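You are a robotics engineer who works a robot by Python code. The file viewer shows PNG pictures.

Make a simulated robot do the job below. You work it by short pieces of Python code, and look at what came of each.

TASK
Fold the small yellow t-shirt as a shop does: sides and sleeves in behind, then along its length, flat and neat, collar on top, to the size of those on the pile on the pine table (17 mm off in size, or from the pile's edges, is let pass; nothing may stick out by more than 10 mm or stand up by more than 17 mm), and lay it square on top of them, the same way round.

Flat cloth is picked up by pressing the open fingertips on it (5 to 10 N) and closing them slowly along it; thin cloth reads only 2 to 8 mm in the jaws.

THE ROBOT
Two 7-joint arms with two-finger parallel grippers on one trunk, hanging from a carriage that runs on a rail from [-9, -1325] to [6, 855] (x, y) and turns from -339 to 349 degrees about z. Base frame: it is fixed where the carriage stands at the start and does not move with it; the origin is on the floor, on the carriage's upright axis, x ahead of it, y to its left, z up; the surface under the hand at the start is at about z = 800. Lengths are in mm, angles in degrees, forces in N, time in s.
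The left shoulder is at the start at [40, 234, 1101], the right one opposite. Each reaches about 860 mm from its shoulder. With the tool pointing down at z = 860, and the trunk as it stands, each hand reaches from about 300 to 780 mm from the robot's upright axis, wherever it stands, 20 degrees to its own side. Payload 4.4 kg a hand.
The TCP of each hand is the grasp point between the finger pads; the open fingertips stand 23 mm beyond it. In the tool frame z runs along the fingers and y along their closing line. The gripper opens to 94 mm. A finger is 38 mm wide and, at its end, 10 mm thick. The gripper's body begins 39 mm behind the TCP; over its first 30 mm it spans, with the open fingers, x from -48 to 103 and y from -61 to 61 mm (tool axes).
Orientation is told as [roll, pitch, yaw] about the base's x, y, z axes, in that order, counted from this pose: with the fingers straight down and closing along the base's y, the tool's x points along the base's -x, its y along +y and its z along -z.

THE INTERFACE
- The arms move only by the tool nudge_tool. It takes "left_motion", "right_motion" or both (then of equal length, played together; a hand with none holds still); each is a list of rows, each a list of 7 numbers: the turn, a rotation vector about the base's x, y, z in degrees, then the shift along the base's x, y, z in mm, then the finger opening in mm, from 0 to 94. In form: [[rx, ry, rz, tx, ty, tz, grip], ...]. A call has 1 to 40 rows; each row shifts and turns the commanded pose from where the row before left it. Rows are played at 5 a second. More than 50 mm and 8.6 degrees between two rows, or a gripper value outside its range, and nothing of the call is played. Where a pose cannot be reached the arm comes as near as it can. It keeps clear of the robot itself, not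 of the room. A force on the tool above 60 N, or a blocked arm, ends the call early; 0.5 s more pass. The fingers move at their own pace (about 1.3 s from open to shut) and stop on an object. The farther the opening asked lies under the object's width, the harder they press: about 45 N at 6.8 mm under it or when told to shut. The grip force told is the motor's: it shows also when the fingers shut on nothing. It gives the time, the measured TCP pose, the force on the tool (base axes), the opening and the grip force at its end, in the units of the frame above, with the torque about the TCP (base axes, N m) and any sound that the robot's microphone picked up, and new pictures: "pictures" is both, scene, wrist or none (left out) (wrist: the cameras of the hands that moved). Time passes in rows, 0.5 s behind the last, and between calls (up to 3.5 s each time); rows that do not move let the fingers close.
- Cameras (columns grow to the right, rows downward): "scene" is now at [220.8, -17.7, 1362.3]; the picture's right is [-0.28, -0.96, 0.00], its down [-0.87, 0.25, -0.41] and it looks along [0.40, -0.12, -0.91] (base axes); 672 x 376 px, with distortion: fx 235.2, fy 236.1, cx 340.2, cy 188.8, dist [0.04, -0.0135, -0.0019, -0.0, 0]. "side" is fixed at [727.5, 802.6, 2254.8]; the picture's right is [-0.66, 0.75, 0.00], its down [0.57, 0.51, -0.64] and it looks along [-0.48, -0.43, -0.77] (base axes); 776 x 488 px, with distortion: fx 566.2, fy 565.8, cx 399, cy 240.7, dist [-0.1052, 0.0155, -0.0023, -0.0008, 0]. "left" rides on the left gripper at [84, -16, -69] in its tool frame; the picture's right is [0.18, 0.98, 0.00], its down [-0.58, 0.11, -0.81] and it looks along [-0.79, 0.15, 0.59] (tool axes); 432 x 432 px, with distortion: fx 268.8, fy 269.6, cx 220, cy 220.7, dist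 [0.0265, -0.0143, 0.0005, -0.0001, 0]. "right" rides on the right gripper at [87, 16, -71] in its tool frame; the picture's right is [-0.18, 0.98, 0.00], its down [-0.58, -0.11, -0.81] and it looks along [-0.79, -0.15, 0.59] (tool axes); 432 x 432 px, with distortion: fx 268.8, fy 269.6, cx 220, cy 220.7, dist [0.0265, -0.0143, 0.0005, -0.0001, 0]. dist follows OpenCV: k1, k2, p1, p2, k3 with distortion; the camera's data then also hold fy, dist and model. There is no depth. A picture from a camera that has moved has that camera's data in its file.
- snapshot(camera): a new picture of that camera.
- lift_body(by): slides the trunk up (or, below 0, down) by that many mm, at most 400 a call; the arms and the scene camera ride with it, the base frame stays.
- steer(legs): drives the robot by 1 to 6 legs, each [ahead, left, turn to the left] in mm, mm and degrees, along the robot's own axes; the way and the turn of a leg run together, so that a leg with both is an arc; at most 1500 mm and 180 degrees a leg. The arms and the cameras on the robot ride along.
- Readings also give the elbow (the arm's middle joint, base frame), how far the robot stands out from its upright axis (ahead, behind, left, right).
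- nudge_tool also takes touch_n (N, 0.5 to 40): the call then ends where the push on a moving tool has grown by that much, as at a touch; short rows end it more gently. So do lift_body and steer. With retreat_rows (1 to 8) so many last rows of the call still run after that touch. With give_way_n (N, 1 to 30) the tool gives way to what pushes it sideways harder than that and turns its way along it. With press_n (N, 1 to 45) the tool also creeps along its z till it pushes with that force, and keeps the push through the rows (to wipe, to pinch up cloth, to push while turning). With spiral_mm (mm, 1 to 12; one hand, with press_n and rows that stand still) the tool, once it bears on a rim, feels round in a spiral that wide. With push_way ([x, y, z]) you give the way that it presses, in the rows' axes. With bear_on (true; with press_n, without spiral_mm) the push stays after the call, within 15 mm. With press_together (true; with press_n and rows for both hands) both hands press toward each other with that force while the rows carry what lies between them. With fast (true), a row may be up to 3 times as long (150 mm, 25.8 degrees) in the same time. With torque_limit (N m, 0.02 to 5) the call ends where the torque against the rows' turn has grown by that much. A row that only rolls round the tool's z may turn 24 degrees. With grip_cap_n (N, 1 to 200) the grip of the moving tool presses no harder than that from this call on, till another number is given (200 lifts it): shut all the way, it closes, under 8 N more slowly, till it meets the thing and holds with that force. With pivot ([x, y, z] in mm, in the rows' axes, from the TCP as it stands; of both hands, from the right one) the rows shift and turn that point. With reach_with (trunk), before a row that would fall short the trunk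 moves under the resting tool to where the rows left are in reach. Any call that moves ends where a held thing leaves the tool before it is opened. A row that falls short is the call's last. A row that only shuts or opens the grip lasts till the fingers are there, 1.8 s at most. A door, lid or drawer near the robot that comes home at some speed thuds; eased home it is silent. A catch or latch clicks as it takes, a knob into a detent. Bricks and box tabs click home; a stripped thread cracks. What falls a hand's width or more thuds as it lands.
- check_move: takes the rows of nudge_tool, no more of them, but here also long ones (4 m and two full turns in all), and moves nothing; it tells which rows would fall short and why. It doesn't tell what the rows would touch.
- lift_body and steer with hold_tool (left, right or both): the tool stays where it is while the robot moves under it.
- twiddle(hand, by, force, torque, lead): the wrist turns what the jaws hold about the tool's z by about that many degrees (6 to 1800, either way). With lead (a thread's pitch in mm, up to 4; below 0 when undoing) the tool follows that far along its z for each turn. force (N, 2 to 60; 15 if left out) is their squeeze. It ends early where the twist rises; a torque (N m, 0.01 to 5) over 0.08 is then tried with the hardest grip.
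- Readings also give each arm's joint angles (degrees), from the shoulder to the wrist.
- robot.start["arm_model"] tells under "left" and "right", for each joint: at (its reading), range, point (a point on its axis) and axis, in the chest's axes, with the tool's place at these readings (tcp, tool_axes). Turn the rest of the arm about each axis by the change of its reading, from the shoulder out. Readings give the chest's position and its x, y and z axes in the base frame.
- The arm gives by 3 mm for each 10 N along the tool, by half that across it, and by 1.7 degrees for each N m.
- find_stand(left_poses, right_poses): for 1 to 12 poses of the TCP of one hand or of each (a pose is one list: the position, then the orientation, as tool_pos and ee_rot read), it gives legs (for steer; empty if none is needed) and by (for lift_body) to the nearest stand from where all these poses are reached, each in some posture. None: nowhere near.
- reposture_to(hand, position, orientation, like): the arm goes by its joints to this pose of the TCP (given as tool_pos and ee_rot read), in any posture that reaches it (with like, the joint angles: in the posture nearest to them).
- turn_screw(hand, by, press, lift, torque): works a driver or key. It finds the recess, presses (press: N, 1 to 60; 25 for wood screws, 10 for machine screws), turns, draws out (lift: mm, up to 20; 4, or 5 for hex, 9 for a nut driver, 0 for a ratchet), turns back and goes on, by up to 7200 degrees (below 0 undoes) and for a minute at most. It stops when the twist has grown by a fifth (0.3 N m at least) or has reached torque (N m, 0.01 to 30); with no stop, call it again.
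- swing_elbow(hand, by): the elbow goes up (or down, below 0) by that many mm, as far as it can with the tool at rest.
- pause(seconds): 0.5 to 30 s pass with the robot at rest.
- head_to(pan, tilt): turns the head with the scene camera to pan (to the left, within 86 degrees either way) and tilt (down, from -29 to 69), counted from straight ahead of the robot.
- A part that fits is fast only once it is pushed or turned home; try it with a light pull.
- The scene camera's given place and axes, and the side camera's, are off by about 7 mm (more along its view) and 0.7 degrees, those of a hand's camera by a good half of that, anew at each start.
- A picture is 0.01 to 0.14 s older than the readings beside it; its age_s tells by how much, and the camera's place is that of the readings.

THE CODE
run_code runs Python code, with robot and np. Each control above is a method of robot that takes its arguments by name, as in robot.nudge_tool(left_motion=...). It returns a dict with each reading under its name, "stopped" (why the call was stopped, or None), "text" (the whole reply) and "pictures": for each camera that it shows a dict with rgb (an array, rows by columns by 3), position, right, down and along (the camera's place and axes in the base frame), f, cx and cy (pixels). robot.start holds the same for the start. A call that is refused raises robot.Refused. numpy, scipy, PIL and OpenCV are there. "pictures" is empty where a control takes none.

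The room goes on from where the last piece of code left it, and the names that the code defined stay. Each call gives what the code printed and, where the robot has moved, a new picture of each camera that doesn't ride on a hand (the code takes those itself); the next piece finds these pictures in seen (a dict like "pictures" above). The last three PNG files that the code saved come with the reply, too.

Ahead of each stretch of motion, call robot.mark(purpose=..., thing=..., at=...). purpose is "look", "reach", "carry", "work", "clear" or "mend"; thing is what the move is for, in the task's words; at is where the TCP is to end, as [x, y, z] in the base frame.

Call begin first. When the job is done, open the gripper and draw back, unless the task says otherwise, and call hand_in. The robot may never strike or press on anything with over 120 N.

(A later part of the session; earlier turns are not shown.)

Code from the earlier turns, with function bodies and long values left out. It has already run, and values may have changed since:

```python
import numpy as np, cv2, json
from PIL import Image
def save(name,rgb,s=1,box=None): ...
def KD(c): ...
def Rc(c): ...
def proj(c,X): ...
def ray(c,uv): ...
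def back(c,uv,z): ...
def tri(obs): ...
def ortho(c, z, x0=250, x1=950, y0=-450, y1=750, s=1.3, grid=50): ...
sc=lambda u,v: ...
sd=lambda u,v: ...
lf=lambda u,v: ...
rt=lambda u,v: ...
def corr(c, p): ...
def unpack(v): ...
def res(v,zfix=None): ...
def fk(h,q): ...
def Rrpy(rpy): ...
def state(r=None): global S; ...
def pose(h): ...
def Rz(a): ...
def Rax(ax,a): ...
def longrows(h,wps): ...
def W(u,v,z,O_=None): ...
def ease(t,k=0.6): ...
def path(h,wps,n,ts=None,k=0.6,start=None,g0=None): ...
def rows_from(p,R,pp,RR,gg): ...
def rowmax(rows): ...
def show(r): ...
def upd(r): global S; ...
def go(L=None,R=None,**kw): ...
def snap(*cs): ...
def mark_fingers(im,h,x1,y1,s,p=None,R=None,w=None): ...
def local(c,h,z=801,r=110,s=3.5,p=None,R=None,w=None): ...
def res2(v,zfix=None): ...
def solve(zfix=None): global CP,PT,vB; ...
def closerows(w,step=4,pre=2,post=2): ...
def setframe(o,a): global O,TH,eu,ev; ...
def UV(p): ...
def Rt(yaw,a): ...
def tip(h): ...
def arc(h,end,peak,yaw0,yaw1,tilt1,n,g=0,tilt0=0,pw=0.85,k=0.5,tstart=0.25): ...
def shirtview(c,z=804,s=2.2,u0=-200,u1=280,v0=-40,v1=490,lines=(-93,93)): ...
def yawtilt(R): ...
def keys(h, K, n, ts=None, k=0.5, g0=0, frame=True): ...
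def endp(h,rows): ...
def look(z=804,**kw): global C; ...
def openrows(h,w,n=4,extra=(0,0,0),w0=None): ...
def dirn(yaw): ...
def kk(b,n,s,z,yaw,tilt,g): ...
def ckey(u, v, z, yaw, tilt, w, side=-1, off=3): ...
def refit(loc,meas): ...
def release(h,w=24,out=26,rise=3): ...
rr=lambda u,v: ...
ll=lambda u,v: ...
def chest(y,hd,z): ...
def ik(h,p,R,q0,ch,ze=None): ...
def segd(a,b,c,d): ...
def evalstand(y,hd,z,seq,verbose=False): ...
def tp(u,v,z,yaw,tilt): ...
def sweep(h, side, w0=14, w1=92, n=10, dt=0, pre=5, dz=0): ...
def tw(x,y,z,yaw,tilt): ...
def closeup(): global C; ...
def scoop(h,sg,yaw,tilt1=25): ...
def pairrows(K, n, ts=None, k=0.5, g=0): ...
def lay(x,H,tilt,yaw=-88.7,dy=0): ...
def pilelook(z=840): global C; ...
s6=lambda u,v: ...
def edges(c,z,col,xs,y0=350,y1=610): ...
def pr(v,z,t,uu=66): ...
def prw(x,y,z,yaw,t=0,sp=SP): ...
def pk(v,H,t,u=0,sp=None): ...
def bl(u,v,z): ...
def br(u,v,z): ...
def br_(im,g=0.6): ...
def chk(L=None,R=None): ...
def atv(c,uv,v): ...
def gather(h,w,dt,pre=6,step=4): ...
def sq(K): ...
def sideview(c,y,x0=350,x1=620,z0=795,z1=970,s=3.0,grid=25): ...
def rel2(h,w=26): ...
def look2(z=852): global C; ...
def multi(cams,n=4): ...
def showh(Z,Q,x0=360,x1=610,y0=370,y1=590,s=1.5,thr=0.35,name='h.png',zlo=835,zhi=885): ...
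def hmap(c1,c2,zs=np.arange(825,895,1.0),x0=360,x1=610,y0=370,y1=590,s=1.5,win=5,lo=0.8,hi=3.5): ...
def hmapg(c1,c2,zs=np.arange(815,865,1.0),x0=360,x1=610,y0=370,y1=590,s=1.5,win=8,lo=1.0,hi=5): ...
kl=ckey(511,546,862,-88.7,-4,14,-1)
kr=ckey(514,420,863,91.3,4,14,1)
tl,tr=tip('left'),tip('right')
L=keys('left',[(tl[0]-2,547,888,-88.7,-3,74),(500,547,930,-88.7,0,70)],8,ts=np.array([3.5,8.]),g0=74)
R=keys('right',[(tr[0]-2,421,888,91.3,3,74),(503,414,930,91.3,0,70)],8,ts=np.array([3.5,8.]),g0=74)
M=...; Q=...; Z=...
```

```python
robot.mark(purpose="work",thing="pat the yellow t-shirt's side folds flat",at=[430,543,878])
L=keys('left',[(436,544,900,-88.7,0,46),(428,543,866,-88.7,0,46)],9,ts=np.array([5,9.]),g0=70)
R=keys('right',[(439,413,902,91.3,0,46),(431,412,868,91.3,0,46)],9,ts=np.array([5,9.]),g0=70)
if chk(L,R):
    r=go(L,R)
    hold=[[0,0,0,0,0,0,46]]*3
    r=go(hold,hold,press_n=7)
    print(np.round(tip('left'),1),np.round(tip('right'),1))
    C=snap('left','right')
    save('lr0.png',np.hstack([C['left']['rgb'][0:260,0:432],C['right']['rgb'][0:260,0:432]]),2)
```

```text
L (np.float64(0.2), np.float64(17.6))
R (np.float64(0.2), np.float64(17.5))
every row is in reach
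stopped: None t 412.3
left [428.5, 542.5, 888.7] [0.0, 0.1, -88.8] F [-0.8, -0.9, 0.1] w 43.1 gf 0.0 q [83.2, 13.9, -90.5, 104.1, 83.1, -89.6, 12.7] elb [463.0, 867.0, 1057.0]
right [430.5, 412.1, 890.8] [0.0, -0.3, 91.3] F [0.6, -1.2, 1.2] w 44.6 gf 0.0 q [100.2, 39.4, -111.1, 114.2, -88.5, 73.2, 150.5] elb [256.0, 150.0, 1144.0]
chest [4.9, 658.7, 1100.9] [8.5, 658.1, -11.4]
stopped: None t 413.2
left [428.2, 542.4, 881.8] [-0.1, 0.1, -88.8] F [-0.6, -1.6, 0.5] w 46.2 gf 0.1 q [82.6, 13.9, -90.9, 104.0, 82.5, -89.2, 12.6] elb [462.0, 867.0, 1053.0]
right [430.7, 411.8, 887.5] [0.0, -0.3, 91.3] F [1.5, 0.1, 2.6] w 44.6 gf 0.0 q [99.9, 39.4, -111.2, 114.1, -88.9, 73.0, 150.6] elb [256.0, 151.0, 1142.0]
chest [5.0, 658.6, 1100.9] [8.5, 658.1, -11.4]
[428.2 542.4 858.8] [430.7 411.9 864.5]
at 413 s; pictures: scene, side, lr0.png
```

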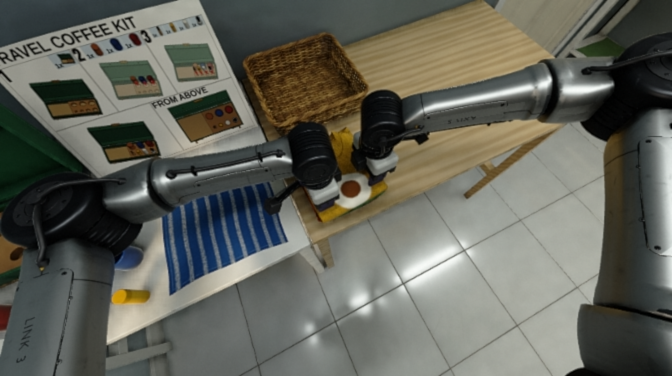

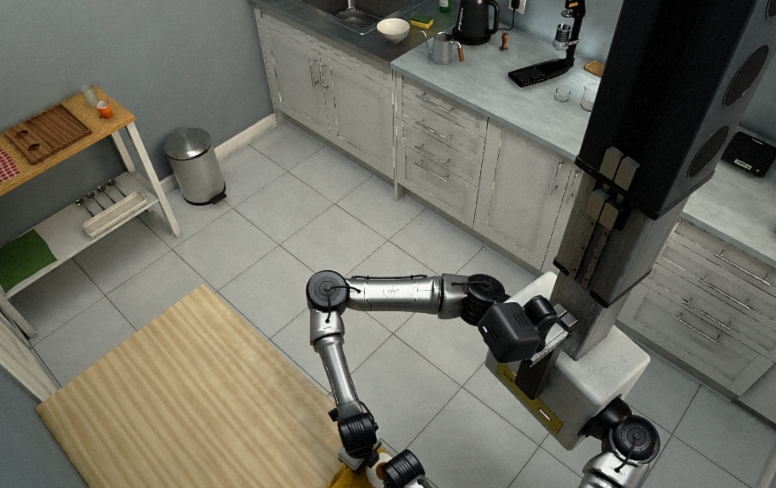

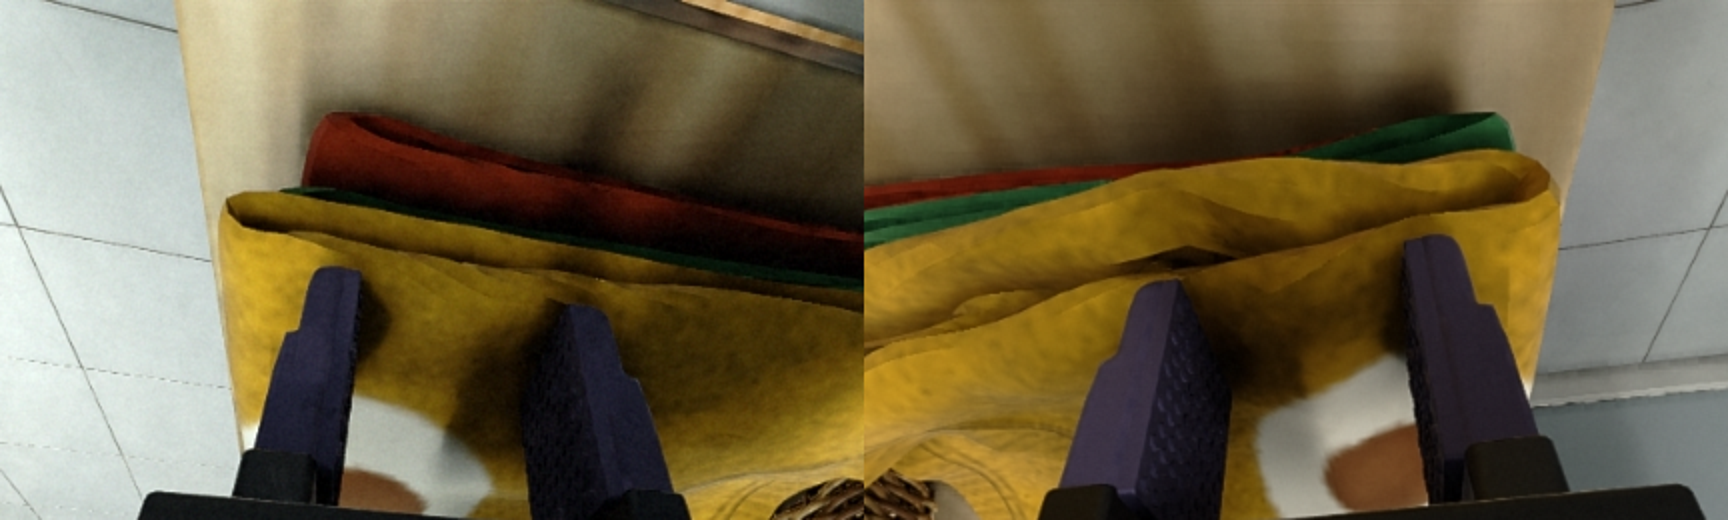

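```python
L=[[0,0,0,0,0,-2.5,46]]*3+[[0,0,0,0,0,0,46]]*3
R=[[0,0,0,0,0,-4,46]]*3+[[0,0,0,0,0,0,46]]*3
r=go(L,R)
print(np.round(tip('left'),1),np.round(tip('right'),1))
C=snap('left','right')
save('lr0.png',np.hstack([C['left']['rgb'][0:260,0:432],C['right']['rgb'][0:260,0:432]]),2)
```

```text
stopped: None t 414.6
left [428.5, 542.1, 876.4] [0.2, -0.1, -88.9] F [-0.9, -1.7, 6.8] w 46.2 gf 0.0 q [82.1, 14.0, -91.2, 104.0, 81.6, -88.7, 12.6] elb [462.0, 868.0, 1049.0]
right [431.1, 411.7, 876.2] [-0.1, -0.3, 91.2] F [0.2, 0.8, 4.6] w 44.6 gf 0.1 q [98.6, 39.1, -111.7, 113.8, -90.2, 72.2, 150.9] elb [258.0, 151.0, 1136.0]
chest [5.3, 658.3, 1101.0] [8.5, 658.1, -11.4]
[428.6 542.1 853.4] [431.1 411.8 853.2]
at 415 s; pictures: scene, side, lr0.png
```

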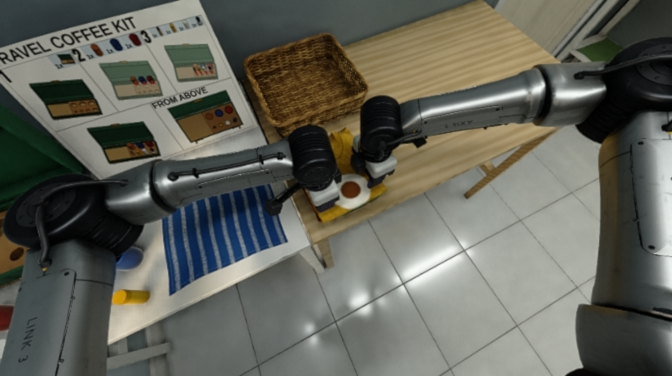

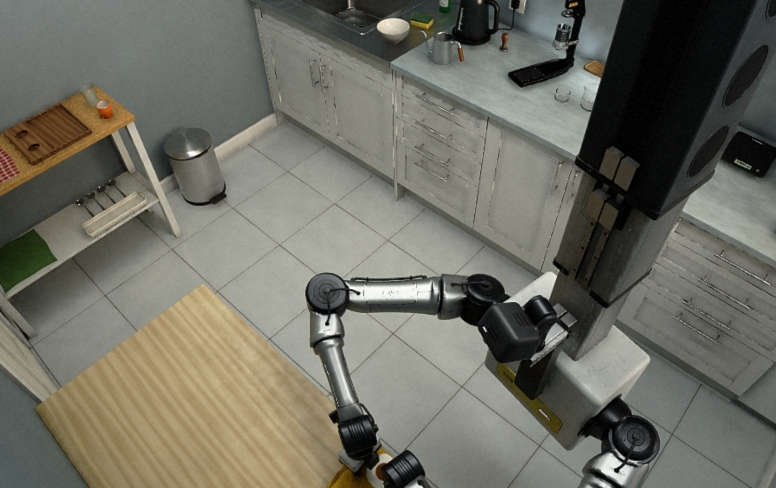

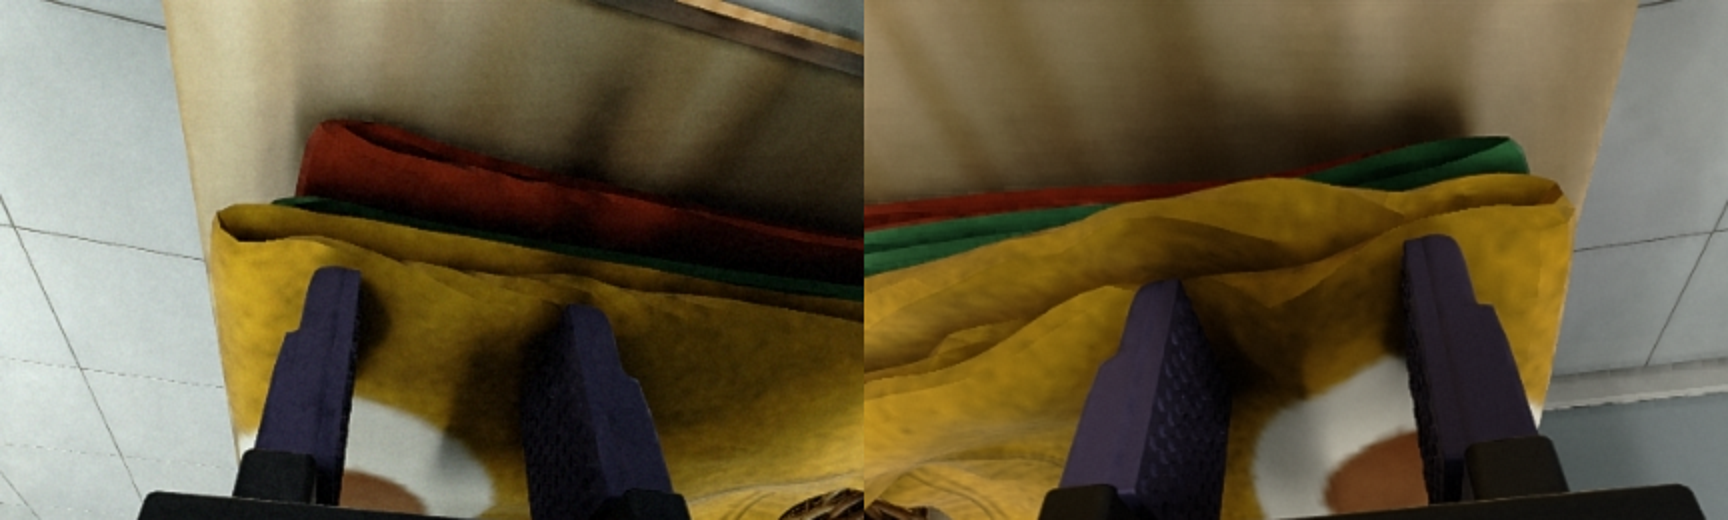

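```python
robot.mark(purpose="clear",thing="yellow t-shirt on the pile",at=[430,543,963])
L=keys('left',[(428.5,542,882,-88.7,0,46),(429,543,940,-88.7,0,94)],9,ts=np.array([3.5,9.]),g0=46)
R=keys('right',[(431,412,882,91.3,0,46),(432,412,940,91.3,0,94)],9,ts=np.array([3.5,9.]),g0=46)
def hlook(z=862):
    global M,Z,Q
    M=multi(('left','right'),4)
    Z,Q=hmap(M['left'],M['right'],win=6)
    showh(Z,Q,thr=0.3)
    Image.fromarray(np.hstack([np.clip(ortho(M[c],z,360,610,370,590,3.6,25),0,255).astype(np.uint8) for c in('left','right')])).save('o2.png')
    save('lr.png',np.hstack([M['left']['rgb'][0:260],M['right']['rgb'][0:260]]).astype(np.uint8),2)
    print(np.round(M['left']['position']),np.round(M['right']['position']))
if chk(L,R):
    r=go(L,R)
    hlook()
```

```text
L (np.float64(0.1), np.float64(12.7))
R (np.float64(0.3), np.float64(12.7))
every row is in reach
stopped: None t 416.8
left [428.4, 543.3, 961.0] [0.1, 0.0, -88.7] F [0.6, -0.5, 1.1] w 93.9 gf 0.1 q [88.6, 13.9, -84.8, 104.8, 89.8, -95.0, 13.4] elb [465.0, 867.0, 1094.0]
right [430.9, 412.3, 962.0] [0.0, 0.2, 91.7] F [0.4, -0.6, -1.0] w 93.9 gf 0.0 q [106.8, 40.1, -107.2, 114.5, -80.9, 79.3, 148.7] elb [245.0, 149.0, 1180.0]
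chest [4.9, 658.7, 1100.4] [8.5, 658.1, -11.4]
[ 407.  636. 1037.] [ 417.  329. 1032.]
at 417 s; pictures: scene, side, h.png, o2.png, lr.png
```

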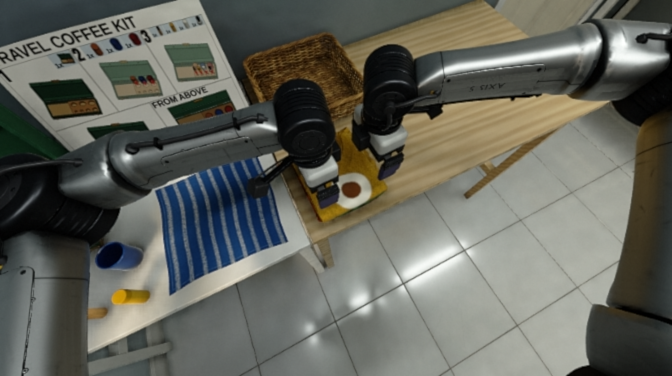

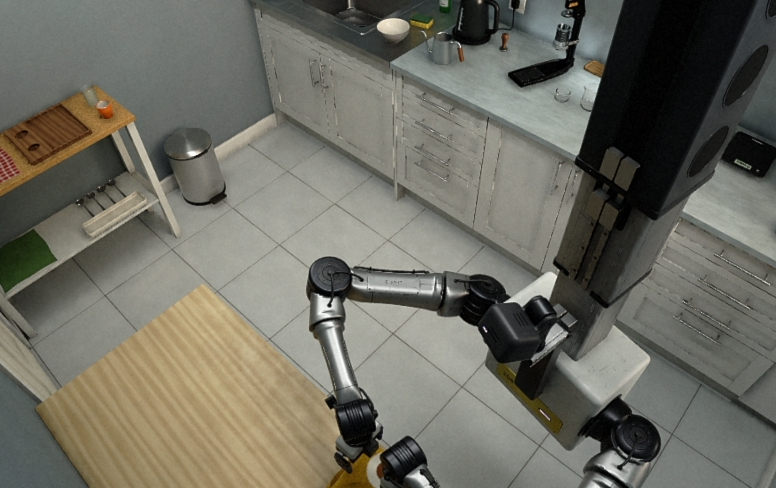

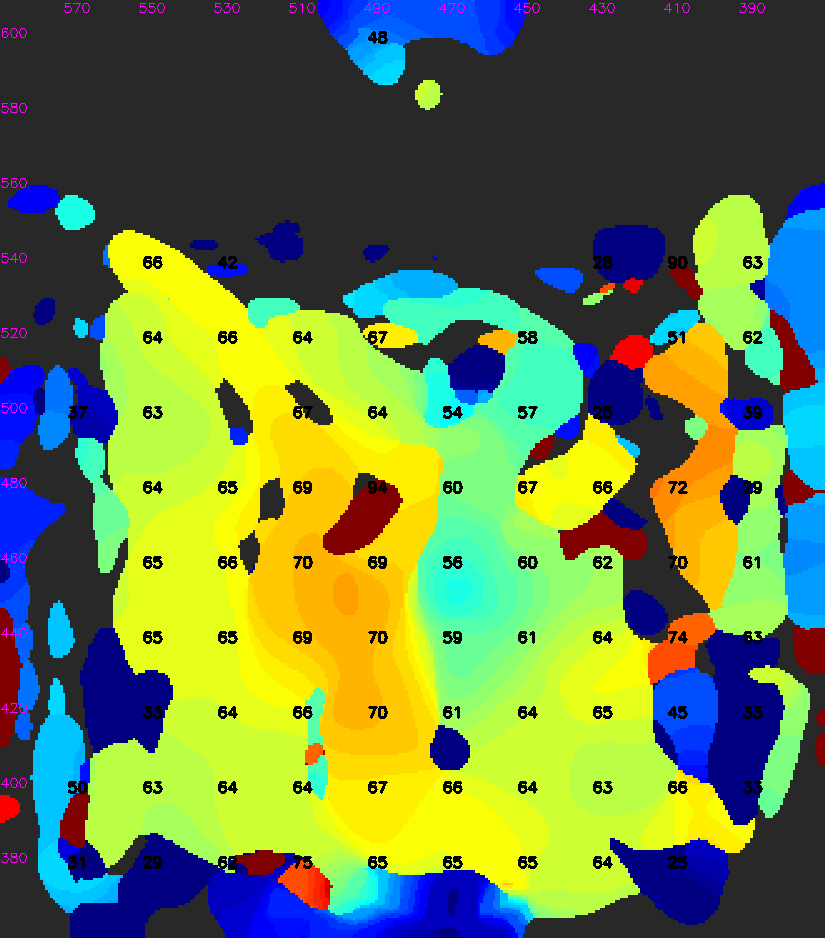

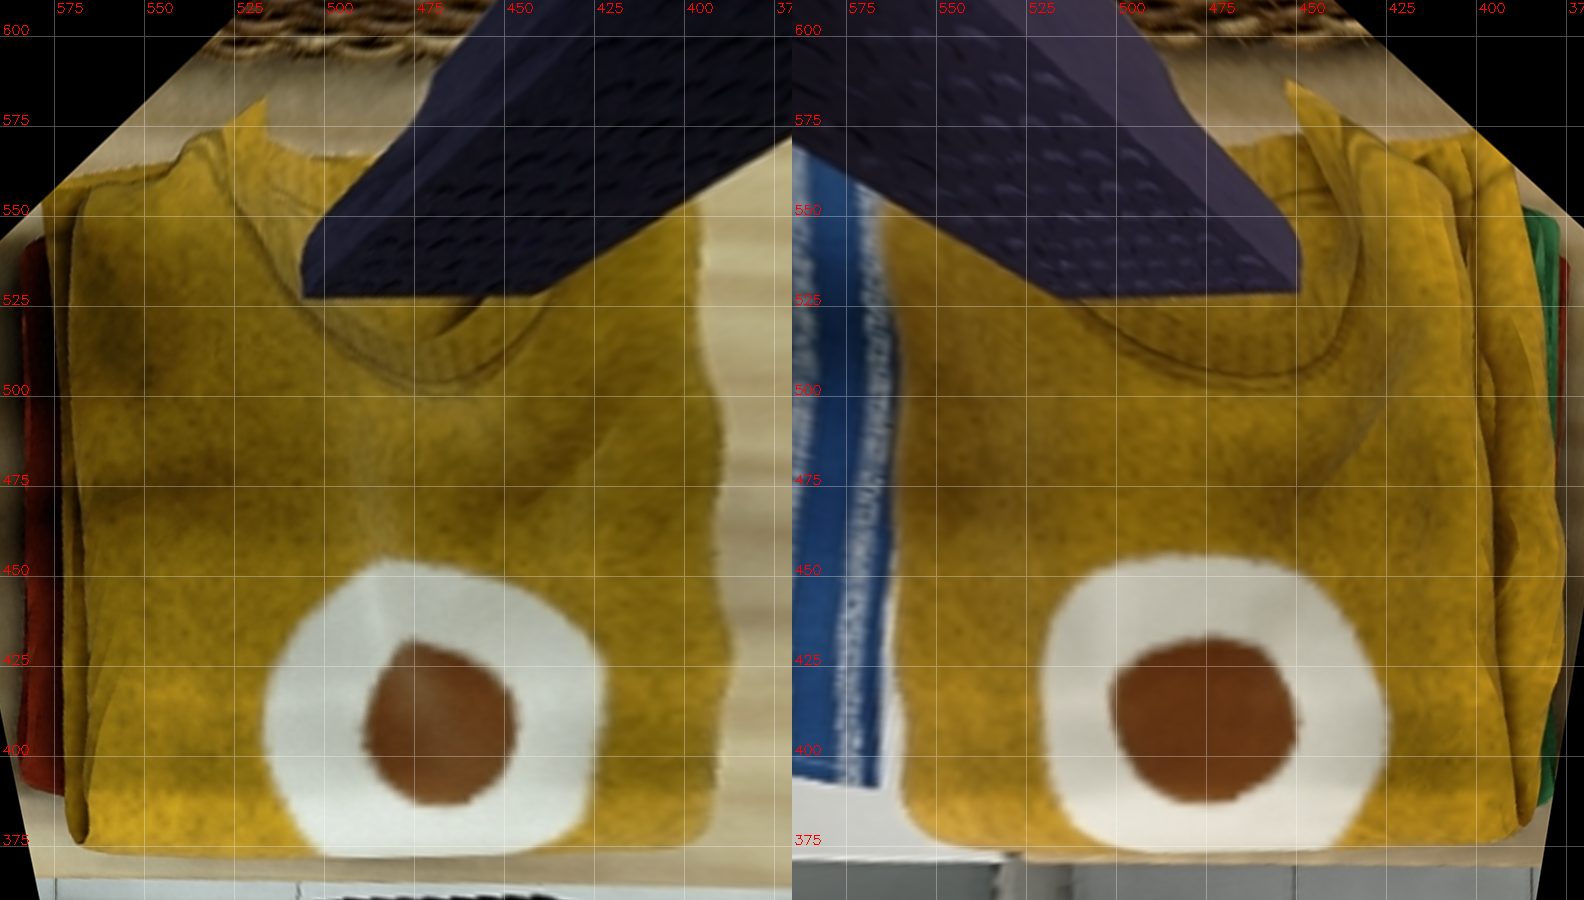

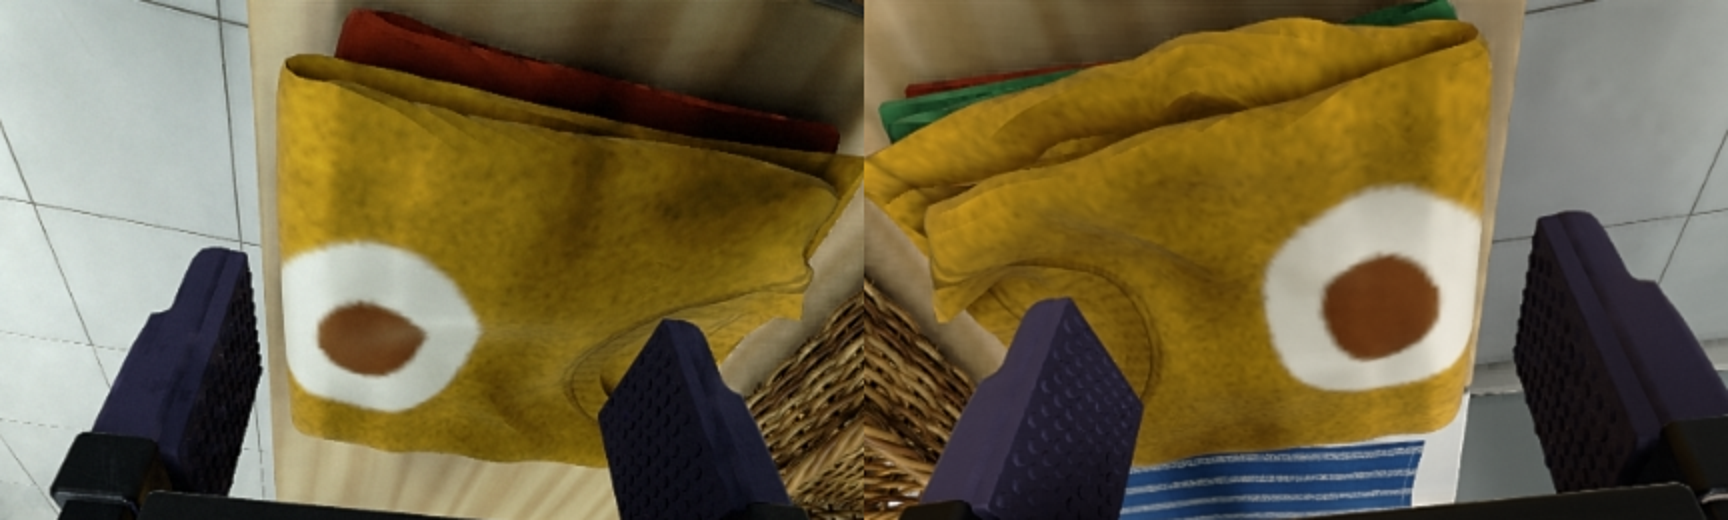

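```python
robot.mark(purpose="work",thing="pat the yellow t-shirt's right fold and collar flat",at=[563,441,875])
R=keys('right',[(455,413,892,91.3,0,50),(459,413,872,91.3,0,48),(459,413,852,91.3,0,48),(459,413,852,91.3,0,48),(462,414,882,91.3,0,48),(520,428,896,91.3,0,26),(560,440,884,91.3,0,16),(563,441,851,91.3,0,16),(563,441,851,91.3,0,16)],30,ts=np.array([5,7,10,13,16,19.5,23,27,30.]),k=0.15,g0=94)
print(np.round(R,1)[:,3:].T)
if chk(None,R):
    r=go(None,R)
    print(np.round(tip('right'),1))
    C=snap('left','right')
    save('lr0.png',np.hstack([C['left']['rgb'][0:260,0:432],C['right']['rgb'][0:260,0:432]]),2)
```

```text
[[  5.6   5.2   4.6   4.    3.4   2.7   2.2   0.3   0.    0.    0.    0.
    0.    0.3   1.1   1.8  12.3  22.   20.8  15.4  14.9  10.3   2.8   1.1
    0.8   0.4   0.1   0.    0.    0. ]
 [  0.1   0.2   0.2   0.1   0.1   0.    0.    0.    0.    0.    0.    0.
    0.    0.1   0.4   0.6   2.9   5.2   5.1   4.3   4.5   3.2   0.9   0.4
    0.3   0.1   0.    0.    0.    0. ]
 [ -7.8  -8.2  -8.5  -8.9  -9.2  -9.8 -10.4  -8.9  -9.   -5.8  -0.5   0.
    0.    5.5  14.1  10.8   6.1   4.9   2.4  -1.   -3.5  -4.8  -5.7  -9.9
  -10.8  -7.7  -1.6   0.    0.    0. ]
 [ 82.2  71.6  62.6  55.6  51.1  49.2  48.1  48.   48.   48.   48.   48.
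   48.   48.   48.   48.   43.3  34.5  26.8  22.5  18.7  16.4  16.   16.
   16.   16.   16.   16.   16.   16. ]]
R (np.float64(0.2), np.float64(23.2))
every row is in reach
stopped: None t 422.9
left [428.5, 543.2, 960.5] [0.1, 0.0, -88.7] F [0.7, -0.5, 0.7] w 93.9 gf 0.0 q [88.5, 13.9, -85.0, 104.8, 89.7, -94.9, 13.4] elb [465.0, 867.0, 1095.0]
right [563.9, 441.2, 874.1] [0.0, 0.1, 91.2] F [1.0, 0.5, 4.0] w 15.8 gf 0.4 q [94.1, 23.1, -107.4, 82.2, -84.0, 74.9, 135.3] elb [324.0, 234.0, 1118.0]
chest [5.0, 658.6, 1101.9] [8.5, 658.1, -11.4]
[563.9 441.2 851.1]
at 423 s; pictures: scene, side, lr0.png
```

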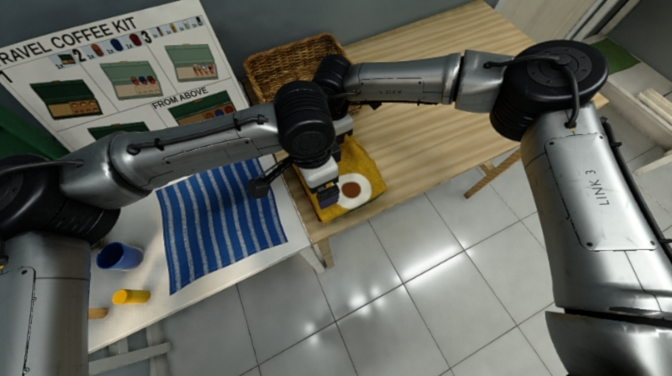

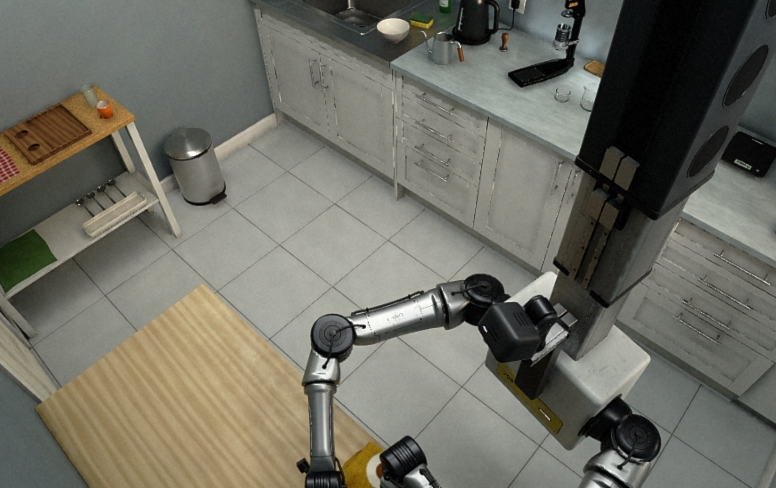

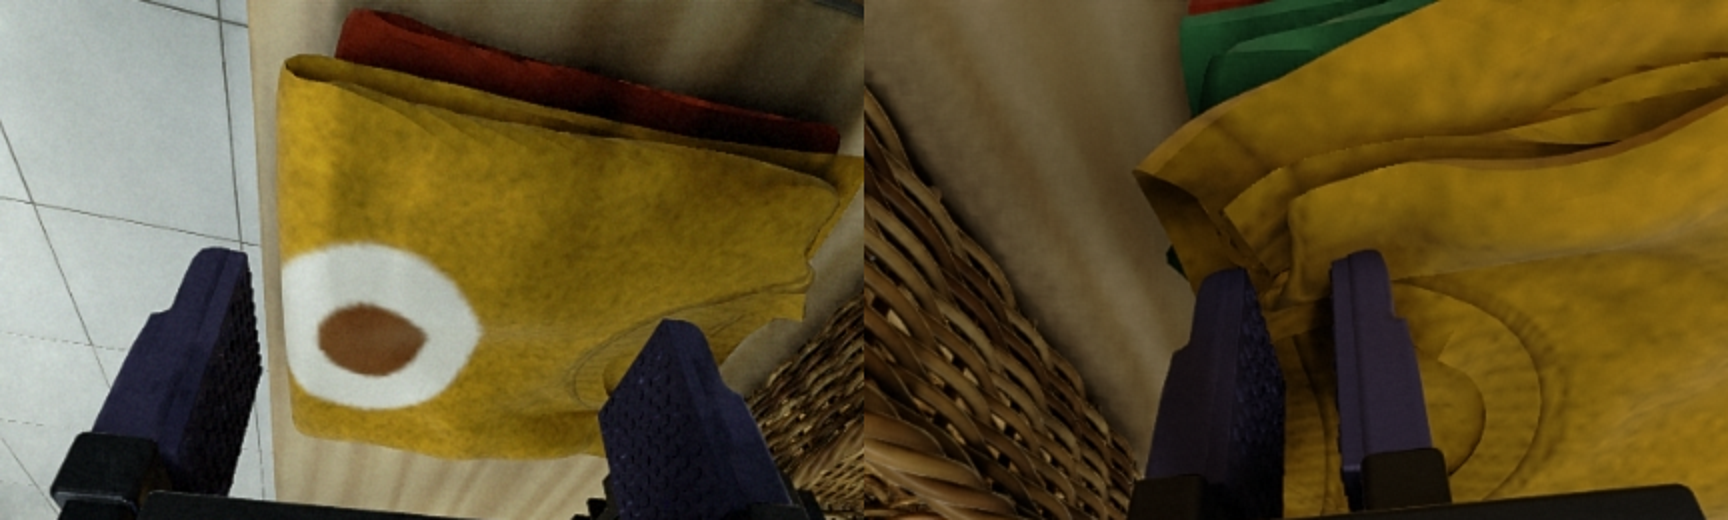

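```python
robot.mark(purpose="work",thing="press the middle ridge flat and tuck in the yellow t-shirt's right side",at=[457,373,869])
R=keys('right',[(562,440,884,91.3,0,16),(510,385,896,91.3,0,26),(462,352,876,91.3,0,30),(457,349,846,91.3,0,30)],16,ts=np.array([3.5,8,12,16.]),k=0.3,g0=16)
L=keys('left',[(433,538,932,-88.7,0,80),(445,515,905,-88.7,0,56),(452,500,876,-88.7,0,46),(452,499,852,-88.7,0,46)],16,ts=np.array([4,8.5,12,16.]),k=0.3,g0=94)
if chk(L,R):
    r=go(L,R)
    print(np.round(tip('left'),1),np.round(tip('right'),1))
    C=snap('left','right')
    save('lr0.png',np.hstack([C['left']['rgb'][0:300,0:432],C['right']['rgb'][0:300,0:432]]),2)
```

```text
L (np.float64(0.0), np.float64(12.2))
R (np.float64(0.1), np.float64(25.2))
every row is in reach
stopped: None t 426.6
left [452.2, 499.0, 876.9] [0.0, 0.1, -88.8] F [1.3, 0.3, 5.2] w 45.6 gf 0.0 q [82.3, 7.5, -90.7, 92.6, 82.3, -88.8, 7.7] elb [458.0, 826.0, 1050.0]
right [457.3, 348.6, 868.4] [-0.3, 0.0, 91.3] F [0.9, -0.2, 1.9] w 30.7 gf 0.0 q [97.3, 44.2, -111.5, 106.8, -89.9, 72.7, 139.1] elb [234.0, 129.0, 1126.0]
chest [5.1, 658.5, 1100.9] [8.5, 658.1, -11.4]
[452.2 499.  853.9] [457.4 348.6 845.4]
at 427 s; pictures: scene, side, lr0.png
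```

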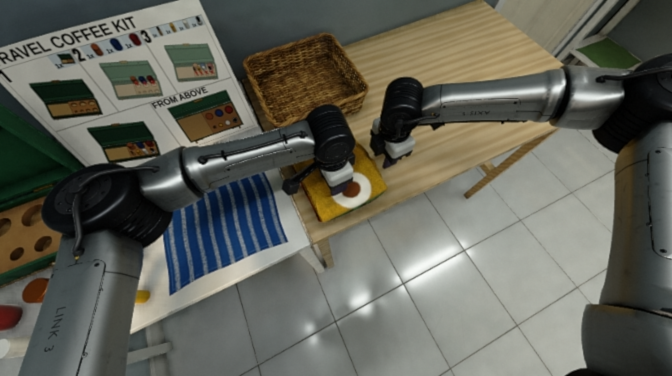

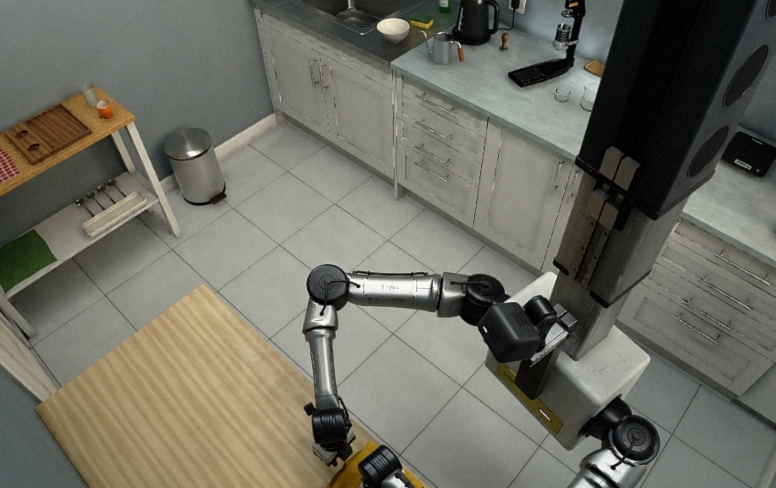

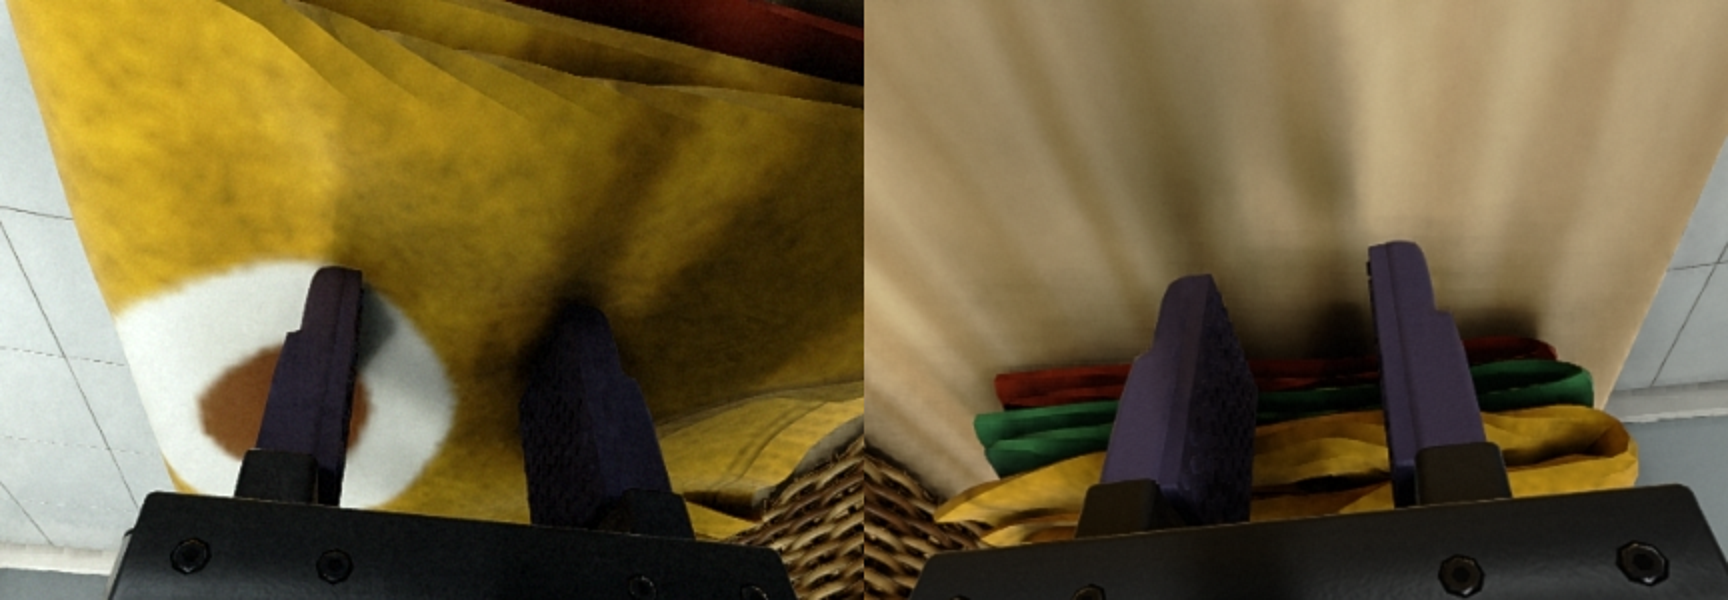

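```python
Image.fromarray(sideview(C['right'],385,360,610,790,890,6,10)).save('sv.png')
print(C['right']['position'])
```

```text
[442.35504061 265.39838767 937.71380521]
at 427 s; pictures: sv.png
```

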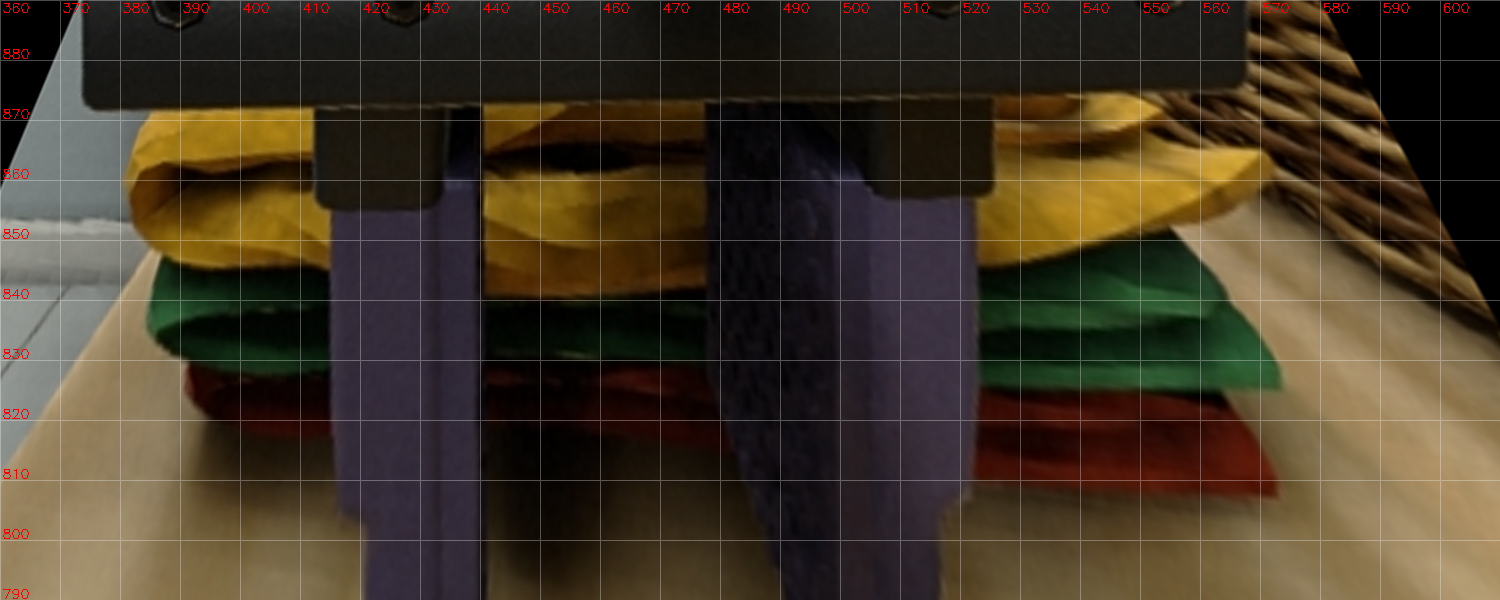

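```python
R=[[0,0,0,0,y,0,30] for y in(5,6,5,4,3,2,0,0,0)]
r=go(None,R)
print(np.round(tip('right'),1))
C=snap('right','left')
save('lr0.png',np.hstack([C['left']['rgb'][0:300,0:432],C['right']['rgb'][0:300,0:432]]),2)
```

```text
stopped: None t 428.4
left [452.2, 499.1, 877.0] [0.0, 0.1, -88.8] F [1.3, 0.3, 5.0] w 45.6 gf 0.1 q [82.3, 7.5, -90.7, 92.6, 82.3, -88.8, 7.7] elb [458.0, 825.0, 1051.0]
right [457.3, 373.5, 869.2] [0.0, -0.2, 91.3] F [-0.5, -0.8, 0.8] w 29.8 gf 0.1 q [97.6, 41.3, -111.8, 107.4, -89.2, 72.2, 142.3] elb [248.0, 142.0, 1130.0]
chest [5.1, 658.6, 1101.2] [8.5, 658.1, -11.4]
[457.3 373.6 846.2]
at 428 s; pictures: scene, side, lr0.png
```

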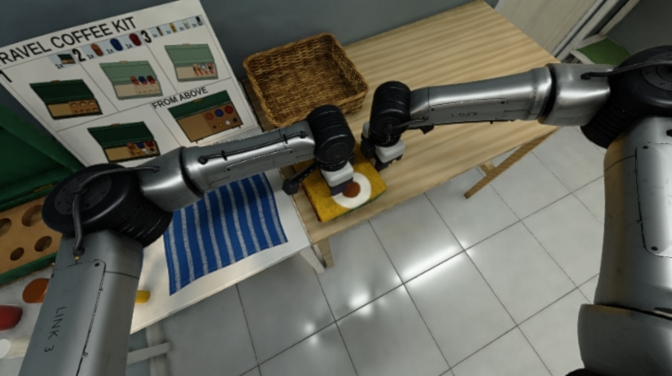

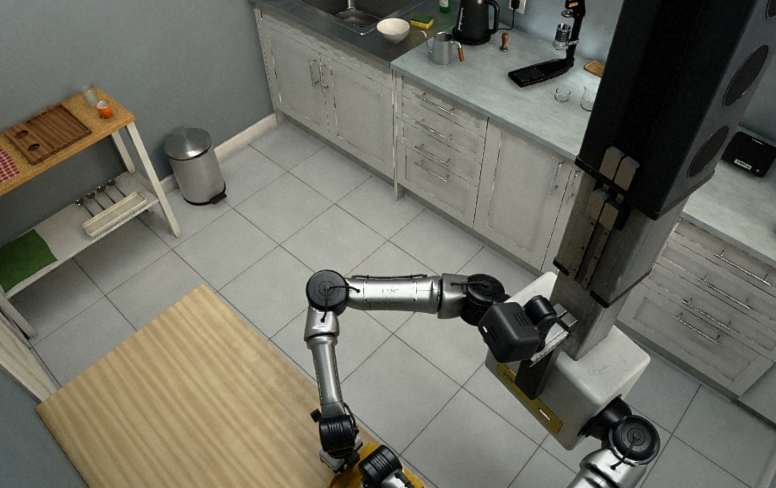

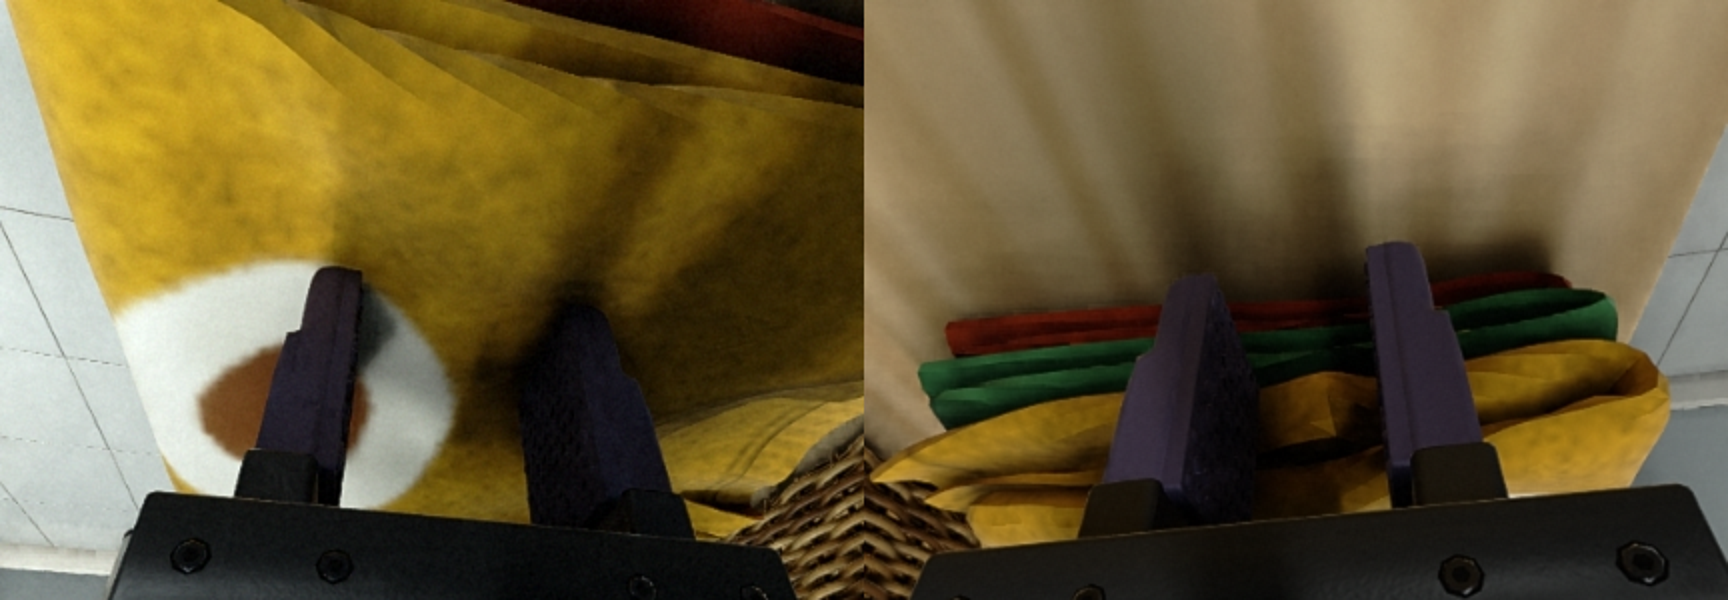

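```python
robot.mark(purpose="clear",thing="yellow t-shirt on the pile",at=[474,562,1018])
R=keys('right',[(457,358,850,91.3,0,30),(460,360,900,91.3,0,50),(476,392,995,91.3,0,94)],13,ts=np.array([3.5,7,13.]),k=0.4,g0=30)
L=keys('left',[(452,499,880,-88.7,0,46),(458,515,925,-88.7,0,64),(474,562,995,-88.7,0,94)],13,ts=np.array([3.5,7,13.]),k=0.4,g0=46)
if chk(L,R):
    r=go(L,R)
    hlook()
```

```text
L (np.float64(0.1), np.float64(18.1))
R (np.float64(0.2), np.float64(21.0))
every row is in reach
stopped: None t 431.5
left [473.9, 562.9, 1016.0] [-0.2, -0.1, -88.5] F [1.0, 1.2, 0.2] w 93.9 gf 0.0 q [92.9, 16.7, -81.2, 98.7, 94.4, -99.0, 5.3] elb [465.0, 885.0, 1124.0]
right [475.9, 392.7, 1017.3] [0.0, 0.0, 91.3] F [0.2, -0.4, 0.4] w 93.9 gf 0.1 q [109.9, 38.3, -104.3, 103.3, -75.3, 85.0, 139.8] elb [249.0, 159.0, 1200.0]
chest [4.8, 658.7, 1101.0] [8.5, 658.1, -11.4]
[ 452.  656. 1091.] [ 461.  309. 1087.]
at 431 s; pictures: scene, side, h.png, o2.png, lr.png
```

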